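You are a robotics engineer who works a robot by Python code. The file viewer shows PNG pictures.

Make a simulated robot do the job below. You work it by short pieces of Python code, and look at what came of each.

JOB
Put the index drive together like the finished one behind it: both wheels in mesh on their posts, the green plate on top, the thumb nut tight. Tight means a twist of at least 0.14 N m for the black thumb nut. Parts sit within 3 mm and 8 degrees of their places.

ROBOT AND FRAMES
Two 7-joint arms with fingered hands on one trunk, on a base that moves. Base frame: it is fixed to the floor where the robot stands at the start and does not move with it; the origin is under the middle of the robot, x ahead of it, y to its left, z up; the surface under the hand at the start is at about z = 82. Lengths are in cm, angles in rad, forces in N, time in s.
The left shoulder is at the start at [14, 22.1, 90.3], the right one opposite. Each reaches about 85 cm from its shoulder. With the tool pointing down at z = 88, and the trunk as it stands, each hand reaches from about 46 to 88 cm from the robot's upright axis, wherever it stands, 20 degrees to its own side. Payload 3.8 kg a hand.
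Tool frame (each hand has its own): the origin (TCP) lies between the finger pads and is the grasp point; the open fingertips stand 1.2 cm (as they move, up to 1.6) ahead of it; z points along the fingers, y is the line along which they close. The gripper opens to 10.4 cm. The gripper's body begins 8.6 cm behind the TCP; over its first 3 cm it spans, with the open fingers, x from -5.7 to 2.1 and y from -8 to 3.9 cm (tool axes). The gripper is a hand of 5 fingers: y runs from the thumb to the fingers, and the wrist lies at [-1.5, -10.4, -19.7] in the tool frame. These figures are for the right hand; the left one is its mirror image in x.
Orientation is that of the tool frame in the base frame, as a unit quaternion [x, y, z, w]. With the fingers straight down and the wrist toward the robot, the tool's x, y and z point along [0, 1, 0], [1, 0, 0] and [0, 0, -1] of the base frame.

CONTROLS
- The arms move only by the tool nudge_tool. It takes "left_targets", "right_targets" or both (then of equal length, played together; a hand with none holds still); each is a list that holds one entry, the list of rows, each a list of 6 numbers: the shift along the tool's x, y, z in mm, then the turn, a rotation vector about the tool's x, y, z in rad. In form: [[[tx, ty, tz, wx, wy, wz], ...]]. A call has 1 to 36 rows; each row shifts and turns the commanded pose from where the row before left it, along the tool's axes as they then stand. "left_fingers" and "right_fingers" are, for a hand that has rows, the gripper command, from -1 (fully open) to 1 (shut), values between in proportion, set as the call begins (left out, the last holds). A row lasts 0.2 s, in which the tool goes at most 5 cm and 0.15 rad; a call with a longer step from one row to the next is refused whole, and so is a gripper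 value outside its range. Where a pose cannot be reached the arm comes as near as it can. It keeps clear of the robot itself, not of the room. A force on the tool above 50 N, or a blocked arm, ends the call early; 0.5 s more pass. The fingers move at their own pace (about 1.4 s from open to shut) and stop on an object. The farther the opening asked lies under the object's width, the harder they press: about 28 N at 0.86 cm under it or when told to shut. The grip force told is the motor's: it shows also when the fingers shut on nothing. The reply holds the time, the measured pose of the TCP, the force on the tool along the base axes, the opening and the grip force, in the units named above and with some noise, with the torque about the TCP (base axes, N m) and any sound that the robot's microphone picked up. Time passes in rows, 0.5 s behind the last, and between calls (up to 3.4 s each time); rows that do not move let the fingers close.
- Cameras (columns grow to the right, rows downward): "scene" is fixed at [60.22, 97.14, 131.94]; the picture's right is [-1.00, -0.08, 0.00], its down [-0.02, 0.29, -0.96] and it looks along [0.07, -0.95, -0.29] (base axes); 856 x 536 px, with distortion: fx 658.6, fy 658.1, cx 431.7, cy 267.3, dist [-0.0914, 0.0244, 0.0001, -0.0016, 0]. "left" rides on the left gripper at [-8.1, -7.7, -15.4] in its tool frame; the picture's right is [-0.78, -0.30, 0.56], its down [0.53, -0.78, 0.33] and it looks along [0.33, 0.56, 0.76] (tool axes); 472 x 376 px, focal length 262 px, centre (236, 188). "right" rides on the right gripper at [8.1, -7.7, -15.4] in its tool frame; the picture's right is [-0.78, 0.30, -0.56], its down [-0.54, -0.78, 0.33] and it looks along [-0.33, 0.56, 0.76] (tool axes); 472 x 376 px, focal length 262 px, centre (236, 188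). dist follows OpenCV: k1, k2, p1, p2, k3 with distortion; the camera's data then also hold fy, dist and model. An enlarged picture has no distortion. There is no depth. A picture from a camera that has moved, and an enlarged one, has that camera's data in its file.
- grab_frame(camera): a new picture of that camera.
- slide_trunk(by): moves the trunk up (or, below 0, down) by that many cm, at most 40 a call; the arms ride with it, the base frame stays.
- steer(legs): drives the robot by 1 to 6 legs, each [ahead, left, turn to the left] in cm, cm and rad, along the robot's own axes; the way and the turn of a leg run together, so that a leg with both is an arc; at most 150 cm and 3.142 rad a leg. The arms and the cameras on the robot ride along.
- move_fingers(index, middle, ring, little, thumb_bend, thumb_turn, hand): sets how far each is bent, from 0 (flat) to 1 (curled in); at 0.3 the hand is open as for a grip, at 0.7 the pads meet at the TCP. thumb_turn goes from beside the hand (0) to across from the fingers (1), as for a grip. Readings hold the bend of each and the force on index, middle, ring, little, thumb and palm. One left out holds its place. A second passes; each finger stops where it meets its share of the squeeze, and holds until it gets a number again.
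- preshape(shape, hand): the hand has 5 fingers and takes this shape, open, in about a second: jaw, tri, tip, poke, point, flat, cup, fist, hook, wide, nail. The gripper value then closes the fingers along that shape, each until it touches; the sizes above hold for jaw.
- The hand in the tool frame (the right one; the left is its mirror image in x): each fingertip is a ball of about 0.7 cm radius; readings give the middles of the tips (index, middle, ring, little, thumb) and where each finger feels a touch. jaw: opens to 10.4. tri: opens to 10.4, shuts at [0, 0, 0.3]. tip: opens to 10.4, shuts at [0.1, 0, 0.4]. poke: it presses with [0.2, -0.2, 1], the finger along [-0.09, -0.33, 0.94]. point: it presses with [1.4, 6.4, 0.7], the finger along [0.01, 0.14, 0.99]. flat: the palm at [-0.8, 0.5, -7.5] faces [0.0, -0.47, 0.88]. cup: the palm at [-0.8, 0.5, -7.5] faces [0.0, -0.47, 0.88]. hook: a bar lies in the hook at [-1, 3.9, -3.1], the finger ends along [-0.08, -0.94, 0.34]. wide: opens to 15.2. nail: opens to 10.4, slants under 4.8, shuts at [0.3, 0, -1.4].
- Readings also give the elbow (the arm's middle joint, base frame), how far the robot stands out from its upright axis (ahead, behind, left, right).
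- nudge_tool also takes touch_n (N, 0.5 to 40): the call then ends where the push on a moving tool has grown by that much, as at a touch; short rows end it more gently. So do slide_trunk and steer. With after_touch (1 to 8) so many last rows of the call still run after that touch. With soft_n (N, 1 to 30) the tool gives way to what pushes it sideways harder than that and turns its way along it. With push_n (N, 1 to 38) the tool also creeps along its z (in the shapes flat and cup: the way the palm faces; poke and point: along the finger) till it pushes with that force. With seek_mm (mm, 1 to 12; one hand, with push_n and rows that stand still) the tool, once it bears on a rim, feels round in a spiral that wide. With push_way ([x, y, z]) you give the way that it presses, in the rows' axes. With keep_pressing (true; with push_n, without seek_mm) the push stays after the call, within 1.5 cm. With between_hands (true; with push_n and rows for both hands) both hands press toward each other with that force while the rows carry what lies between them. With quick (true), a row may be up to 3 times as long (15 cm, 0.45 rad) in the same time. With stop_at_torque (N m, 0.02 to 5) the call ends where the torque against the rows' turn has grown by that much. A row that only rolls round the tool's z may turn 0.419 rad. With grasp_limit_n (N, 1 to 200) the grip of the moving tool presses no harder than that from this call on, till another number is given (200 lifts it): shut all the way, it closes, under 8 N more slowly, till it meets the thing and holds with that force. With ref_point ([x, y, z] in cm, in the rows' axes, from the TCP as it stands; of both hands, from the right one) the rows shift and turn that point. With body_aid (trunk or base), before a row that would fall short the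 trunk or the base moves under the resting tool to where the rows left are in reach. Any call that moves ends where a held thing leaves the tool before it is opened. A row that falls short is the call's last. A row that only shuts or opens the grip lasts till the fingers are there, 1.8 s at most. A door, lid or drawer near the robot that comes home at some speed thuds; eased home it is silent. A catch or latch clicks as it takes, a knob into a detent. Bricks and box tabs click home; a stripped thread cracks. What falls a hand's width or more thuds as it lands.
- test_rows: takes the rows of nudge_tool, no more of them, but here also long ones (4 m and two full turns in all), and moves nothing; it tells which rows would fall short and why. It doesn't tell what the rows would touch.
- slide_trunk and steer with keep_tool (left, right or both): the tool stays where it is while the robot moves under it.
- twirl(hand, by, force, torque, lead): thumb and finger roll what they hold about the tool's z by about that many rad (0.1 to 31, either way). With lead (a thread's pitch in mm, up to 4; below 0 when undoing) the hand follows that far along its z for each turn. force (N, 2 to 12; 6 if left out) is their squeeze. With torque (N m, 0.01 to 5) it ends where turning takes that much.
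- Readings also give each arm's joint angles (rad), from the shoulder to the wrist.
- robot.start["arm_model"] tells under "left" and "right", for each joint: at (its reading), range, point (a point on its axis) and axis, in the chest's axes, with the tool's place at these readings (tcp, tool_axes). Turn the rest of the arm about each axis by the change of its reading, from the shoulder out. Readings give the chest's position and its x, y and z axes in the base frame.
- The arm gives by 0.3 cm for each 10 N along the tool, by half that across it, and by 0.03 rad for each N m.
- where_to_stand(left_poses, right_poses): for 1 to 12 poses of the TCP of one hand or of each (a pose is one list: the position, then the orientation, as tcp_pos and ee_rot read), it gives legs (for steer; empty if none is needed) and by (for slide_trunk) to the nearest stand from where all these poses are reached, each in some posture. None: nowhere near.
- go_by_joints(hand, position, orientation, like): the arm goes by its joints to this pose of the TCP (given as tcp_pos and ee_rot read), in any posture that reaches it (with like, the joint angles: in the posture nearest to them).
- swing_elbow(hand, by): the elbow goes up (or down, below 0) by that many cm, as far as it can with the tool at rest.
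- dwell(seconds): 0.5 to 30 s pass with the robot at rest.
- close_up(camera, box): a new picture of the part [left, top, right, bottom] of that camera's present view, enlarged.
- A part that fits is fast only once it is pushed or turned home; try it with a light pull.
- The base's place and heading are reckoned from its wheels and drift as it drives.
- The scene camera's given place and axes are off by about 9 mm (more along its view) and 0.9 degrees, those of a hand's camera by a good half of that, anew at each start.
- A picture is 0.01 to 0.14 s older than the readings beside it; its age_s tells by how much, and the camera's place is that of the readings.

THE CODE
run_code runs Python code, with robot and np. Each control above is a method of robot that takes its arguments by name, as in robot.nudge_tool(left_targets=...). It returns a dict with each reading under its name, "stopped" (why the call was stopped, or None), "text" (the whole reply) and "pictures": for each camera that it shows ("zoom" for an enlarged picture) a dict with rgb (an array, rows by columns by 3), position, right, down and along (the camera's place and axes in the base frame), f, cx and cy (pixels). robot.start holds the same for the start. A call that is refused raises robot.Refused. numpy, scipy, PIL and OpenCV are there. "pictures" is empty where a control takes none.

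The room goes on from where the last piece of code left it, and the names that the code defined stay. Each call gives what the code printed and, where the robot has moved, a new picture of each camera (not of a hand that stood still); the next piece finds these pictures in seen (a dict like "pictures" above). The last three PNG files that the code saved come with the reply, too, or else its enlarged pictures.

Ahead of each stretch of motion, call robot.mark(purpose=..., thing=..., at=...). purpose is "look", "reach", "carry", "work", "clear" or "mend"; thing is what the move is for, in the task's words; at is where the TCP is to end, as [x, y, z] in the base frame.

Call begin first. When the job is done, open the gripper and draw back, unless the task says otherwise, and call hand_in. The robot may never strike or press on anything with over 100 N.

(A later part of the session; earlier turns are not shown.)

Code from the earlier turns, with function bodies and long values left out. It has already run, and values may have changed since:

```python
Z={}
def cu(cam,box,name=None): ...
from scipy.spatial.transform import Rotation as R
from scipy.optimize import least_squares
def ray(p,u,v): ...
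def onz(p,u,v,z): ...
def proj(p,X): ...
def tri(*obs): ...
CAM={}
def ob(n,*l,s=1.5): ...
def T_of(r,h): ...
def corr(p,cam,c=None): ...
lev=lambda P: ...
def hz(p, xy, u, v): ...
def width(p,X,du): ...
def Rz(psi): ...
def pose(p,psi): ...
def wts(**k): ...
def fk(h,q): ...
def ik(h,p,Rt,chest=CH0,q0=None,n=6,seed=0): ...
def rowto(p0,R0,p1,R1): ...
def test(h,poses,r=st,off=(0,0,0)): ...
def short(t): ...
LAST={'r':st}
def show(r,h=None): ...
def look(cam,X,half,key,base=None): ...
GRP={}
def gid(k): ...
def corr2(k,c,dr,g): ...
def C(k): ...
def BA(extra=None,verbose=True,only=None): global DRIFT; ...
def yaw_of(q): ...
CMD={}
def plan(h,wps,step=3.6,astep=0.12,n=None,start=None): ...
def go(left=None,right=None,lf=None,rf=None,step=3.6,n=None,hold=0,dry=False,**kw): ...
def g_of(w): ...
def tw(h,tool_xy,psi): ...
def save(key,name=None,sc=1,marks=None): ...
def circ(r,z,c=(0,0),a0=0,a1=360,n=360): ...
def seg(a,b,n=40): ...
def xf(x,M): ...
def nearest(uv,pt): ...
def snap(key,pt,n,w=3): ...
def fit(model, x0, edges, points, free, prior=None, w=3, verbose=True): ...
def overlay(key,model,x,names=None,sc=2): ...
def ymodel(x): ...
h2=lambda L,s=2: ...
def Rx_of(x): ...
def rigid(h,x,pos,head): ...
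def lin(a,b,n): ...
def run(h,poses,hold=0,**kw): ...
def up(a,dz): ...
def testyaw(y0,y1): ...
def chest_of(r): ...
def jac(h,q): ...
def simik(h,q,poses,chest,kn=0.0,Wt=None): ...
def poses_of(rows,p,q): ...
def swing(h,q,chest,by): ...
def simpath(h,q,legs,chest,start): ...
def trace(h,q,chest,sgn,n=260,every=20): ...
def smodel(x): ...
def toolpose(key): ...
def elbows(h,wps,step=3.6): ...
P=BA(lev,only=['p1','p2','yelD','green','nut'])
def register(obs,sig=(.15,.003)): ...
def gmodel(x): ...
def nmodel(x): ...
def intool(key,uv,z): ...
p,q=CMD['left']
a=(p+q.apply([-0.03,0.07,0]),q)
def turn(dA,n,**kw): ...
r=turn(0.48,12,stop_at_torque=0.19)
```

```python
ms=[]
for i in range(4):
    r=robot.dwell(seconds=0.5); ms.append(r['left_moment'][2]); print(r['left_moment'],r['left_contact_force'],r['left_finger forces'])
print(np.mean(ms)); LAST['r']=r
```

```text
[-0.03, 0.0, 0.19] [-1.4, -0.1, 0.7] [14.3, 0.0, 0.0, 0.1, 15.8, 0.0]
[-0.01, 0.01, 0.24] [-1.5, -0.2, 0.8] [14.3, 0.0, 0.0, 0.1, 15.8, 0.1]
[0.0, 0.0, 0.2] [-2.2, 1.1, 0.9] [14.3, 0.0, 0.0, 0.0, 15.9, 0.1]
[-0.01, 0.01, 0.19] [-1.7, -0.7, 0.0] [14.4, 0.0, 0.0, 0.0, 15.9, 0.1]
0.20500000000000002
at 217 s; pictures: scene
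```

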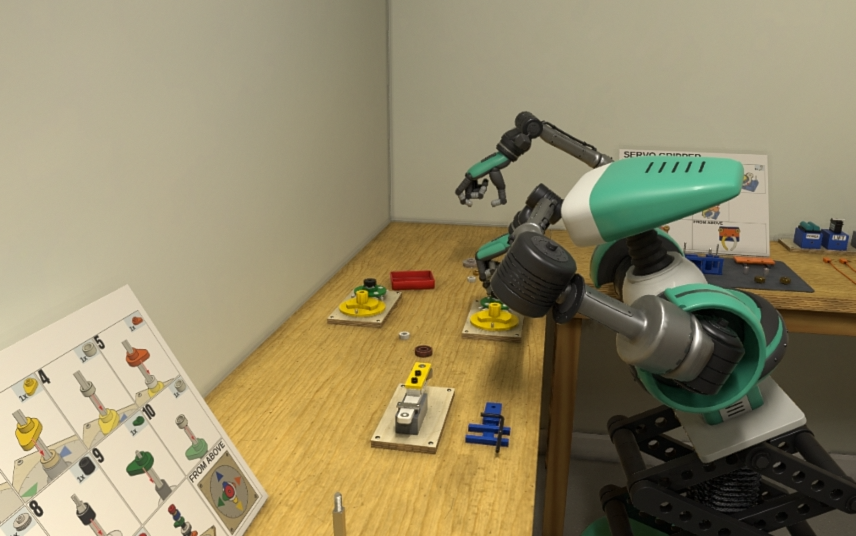

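```python
a=CMD['left']
robot.mark(purpose='clear',thing='thumb nut',at=[64,-6,102])
r=run('left',[a]*3+[up(a,.8),up(a,2.2),up(a,4.0)],left_fingers=g_of(4.5))
wl=[([56,-26,96],-24),([65,-6,102],8)]
if elbows('left',wl)>97:
    r=go(left=wl,right=[(CMD['right'][0],yaw_of(CMD['right'][1]))],lf=-1,rf=-1)
    print([l for l in r['text'].split('\n') if not l.startswith(('right_','left_'))])
    look('scene',[54.8,-27,85],5,'s45'); look('scene',[82,-32,85],5,'s45m'); look('left',[55,-27,84],8,'l45')
```

```text
err [ 0.1  -0.22 -0.01]
stopped: None t 220.1
left [ 54.78 -29.82  91.59] yaw -30.41 zaxis [ 0.003  0.002 -1.   ] F [0.0, -0.1, 0.7] M [0.04, -0.01, 0.02] open 4.42 grip 0.0
left elbow min z 105.4 end [ 45.2  21.4 106. ] [ 2.66  0.65 -1.34  1.76  1.55 -1.86  1.21]
left err [ 0.09 -0.23  0.04]
right err [ 0.02 -0.07 -0.12]
stopped: None t 222.8
left [ 65.09  -6.23 102.04] yaw 7.54 zaxis [-0.001 -0.002 -1.   ] F [-0.6, 0.2, 0.4] M [0.03, 0.04, 0.0] open 9.19 grip 0.1
right [ 58.02 -56.07  98.88] yaw 0.16 zaxis [-0.004 -0.007 -1.   ] F [0.2, 0.2, -0.5] M [-0.01, 0.05, -0.02] open 8.89 grip 0.1
['time: 222.8', "left joints allow a turn about the tool's z of: [2.443, -0.698]", "right joints allow a turn about the tool's z of: [1.92, -1.745]", 'trunk travel left (down, up): [-3.0, 42.6]', 'robot x, y, heading: [11.37, -16.11, -0.001]', 'stands out: [60.3, 35.6, 44.4, 55.7]', 'chest position: [21.63, -16.05, 92.7]', 'chest axes: [[0.8907, -0.0009, -0.4545], [0.001, 1.0, 0.0], [0.4545, -0.0005, 0.8907]]', 'stops so far: 1']
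s45 {'b++': (101.4, 512.6), 'b+-': (213.4, 191.7), 'b--': (694.2, 224.7), 'blk1': (663.4, 79.4), 'h15A+W': (282.7, 90.1), 'h15B+W': (604.7, 88.2), 'h15B-W': (533.9, 108.4), 'h15C-W': (629.7, 1.8), 'p1': (403.1, 262.5), 'p2': (435.5, 109.4), 'pinD': (378.6, 432.5), 'yelD': (403.8, 233.1)}
s45m {'m++': (31.5, 507.2), 'm+-': (303.3, 205.1), 'm--': (774.4, 233.1), 'mnut': (459.4, 95.1), 'mpin': (307.2, 427.3), 'myel': (370.0, 230.5)}
l45 {'b++': (439.9, 189.7), 'bear': (251.0, 120.7), 'f+-': (76.1, 159.1), 'f--': (86.2, 249.7), 'fblue': (63.0, 357.0), 'fdome': (12.5, 203.5), 'nut': (30.0, 31.8), 'pinC': (123.9, 138.5), 'wring': (321.5, 32.7), 'yelB': (103.9, 84.0), 'yelC': (104.4, 84.7), 'ypin': (149.3, 35.1)}
at 225 s; pictures: scene, right, left, 368_zoom.png, 370_zoom.png, 372_zoom.png
```

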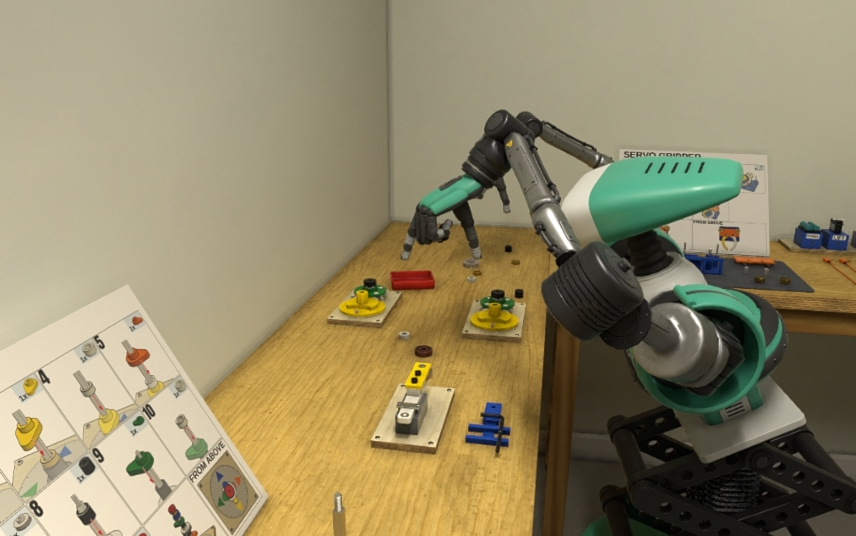

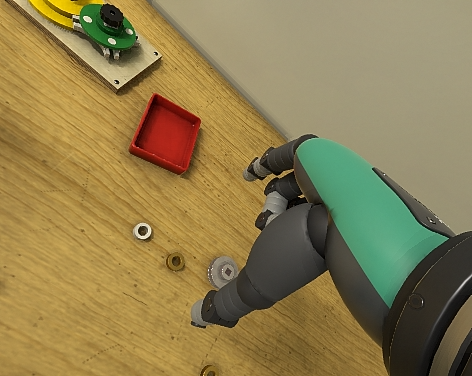

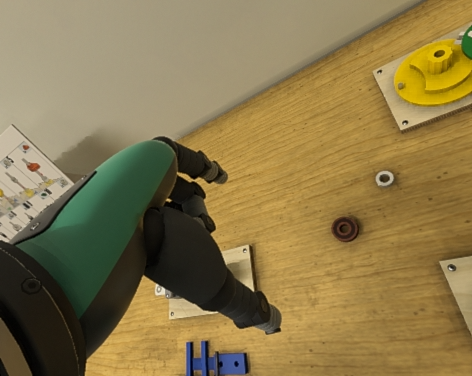

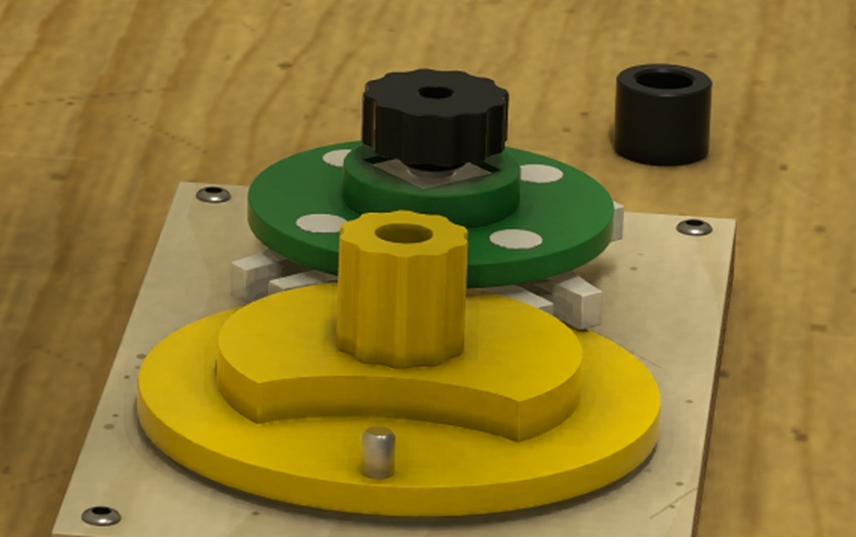

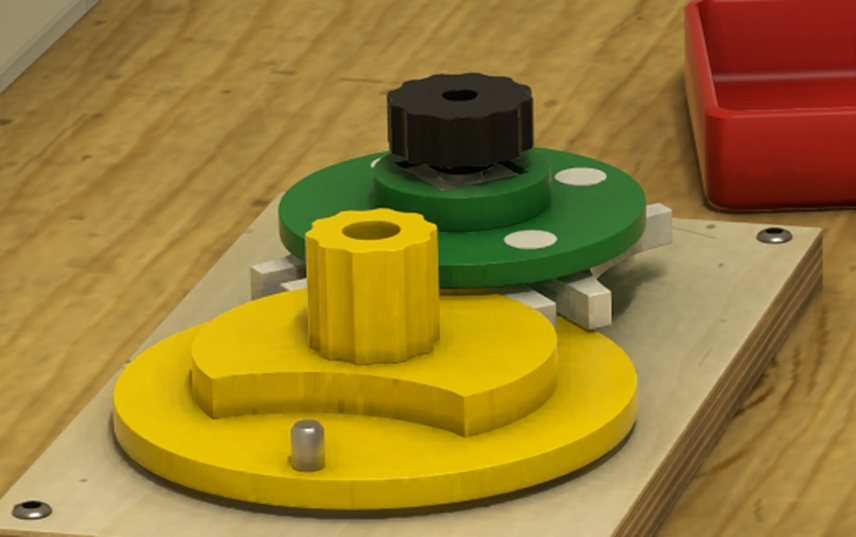

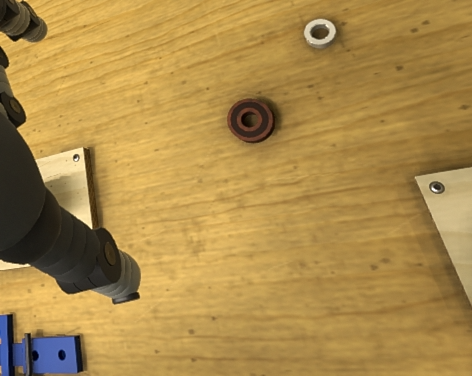

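```python
a,b=C('s45'),C('s45m')
print('nut top',hz(a,P['p2'],435,92)[2],hz(b,P['mnut'],459,95)[2],' yellow top',hz(a,P['p1'],404,233)[2],hz(b,P['myel'],370,230)[2])
for nm,k,c,d in(('mine','s45',P['p2'],[(516,239),(539,173)]),('model','s45m',P['mnut'],[(530,239),(580,176)])):
    def f(x): return np.concatenate([proj(C(k),[c[0]+2.62*np.cos(x[1]+i*np.pi/2),c[1]+2.62*np.sin(x[1]+i*np.pi/2),x[0]])-uv for i,uv in enumerate(d)])
    s=least_squares(f,[85.2,2.2]); print(nm,'plate face z, dot heading',s.x[0].round(2),np.degrees(s.x[1]).round(1),s.fun.round(1))
print('pin',np.degrees(np.arctan2(*(onz(a,378,432,84.6)-P['p1'])[1::-1])),np.degrees(np.arctan2(*(P['mpin']-P['myel'])[1::-1])))
sd_=C('s_side')
for n,uv in(('white left',(139,375)),('white right',(190,392)),('white front',(175,408)),('mat corner near',(128,425)),('mat corner far',(110,347))): print(n,onz(sd_,*uv,82.3))
qb=[0.942,1.454,0.435,1.489,1.159,-1.819,0.157]; chb=(np.array([21.73,-16.07,92.67]),np.array([[0.8904,-0.0009,-0.4552],[0.0011,1.0,0.0002],[0.4552,-0.0007,0.8904]]).T)
pts=fk('right',qb)[2]; print([(chb[1]@x+chb[0]).round(1) for x in pts[2:6]])
u=pts[3]-pts[2]; v=pts[5]-pts[3]; ax=np.cross(u,v); print('elbow axis',chb[1]@ax/np.linalg.norm(ax))
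import glob; print(sorted(glob.glob('*left*'))[-12:])
```

```text
nut top 87.48787731607518 87.46257214256664  yellow top 86.83794199629381 86.84191691548001
mine plate face z, dot heading 85.34 125.8 [ 0.9 -0.1  1.1  0.1]
model plate face z, dot heading 85.33 128.2 [ 0.5  0.2  0.9 -0.2]
pin 83.23871297756412 83.59261507277498
white left [ 21.268 -69.772  82.3  ]
white right [ 17.631 -64.615  82.3  ]
white front [ 20.134 -59.573  82.3  ]
mat corner near [ 25.386 -54.295  82.3  ]
mat corner far [ 22.188 -79.457  82.3  ]
[array([ 25.7, -46.9,  90. ]), array([ 28.6, -67.3,  90.2]), array([ 35.1, -71.6,  97.8]), array([ 49. , -74.5, 115. ])]
elbow axis [-0.783 -0.105  0.613]
[]
at 225 s; pictures: none, as the robot has not moved
```

Request:
hand_in()

```text
Handed in.
```

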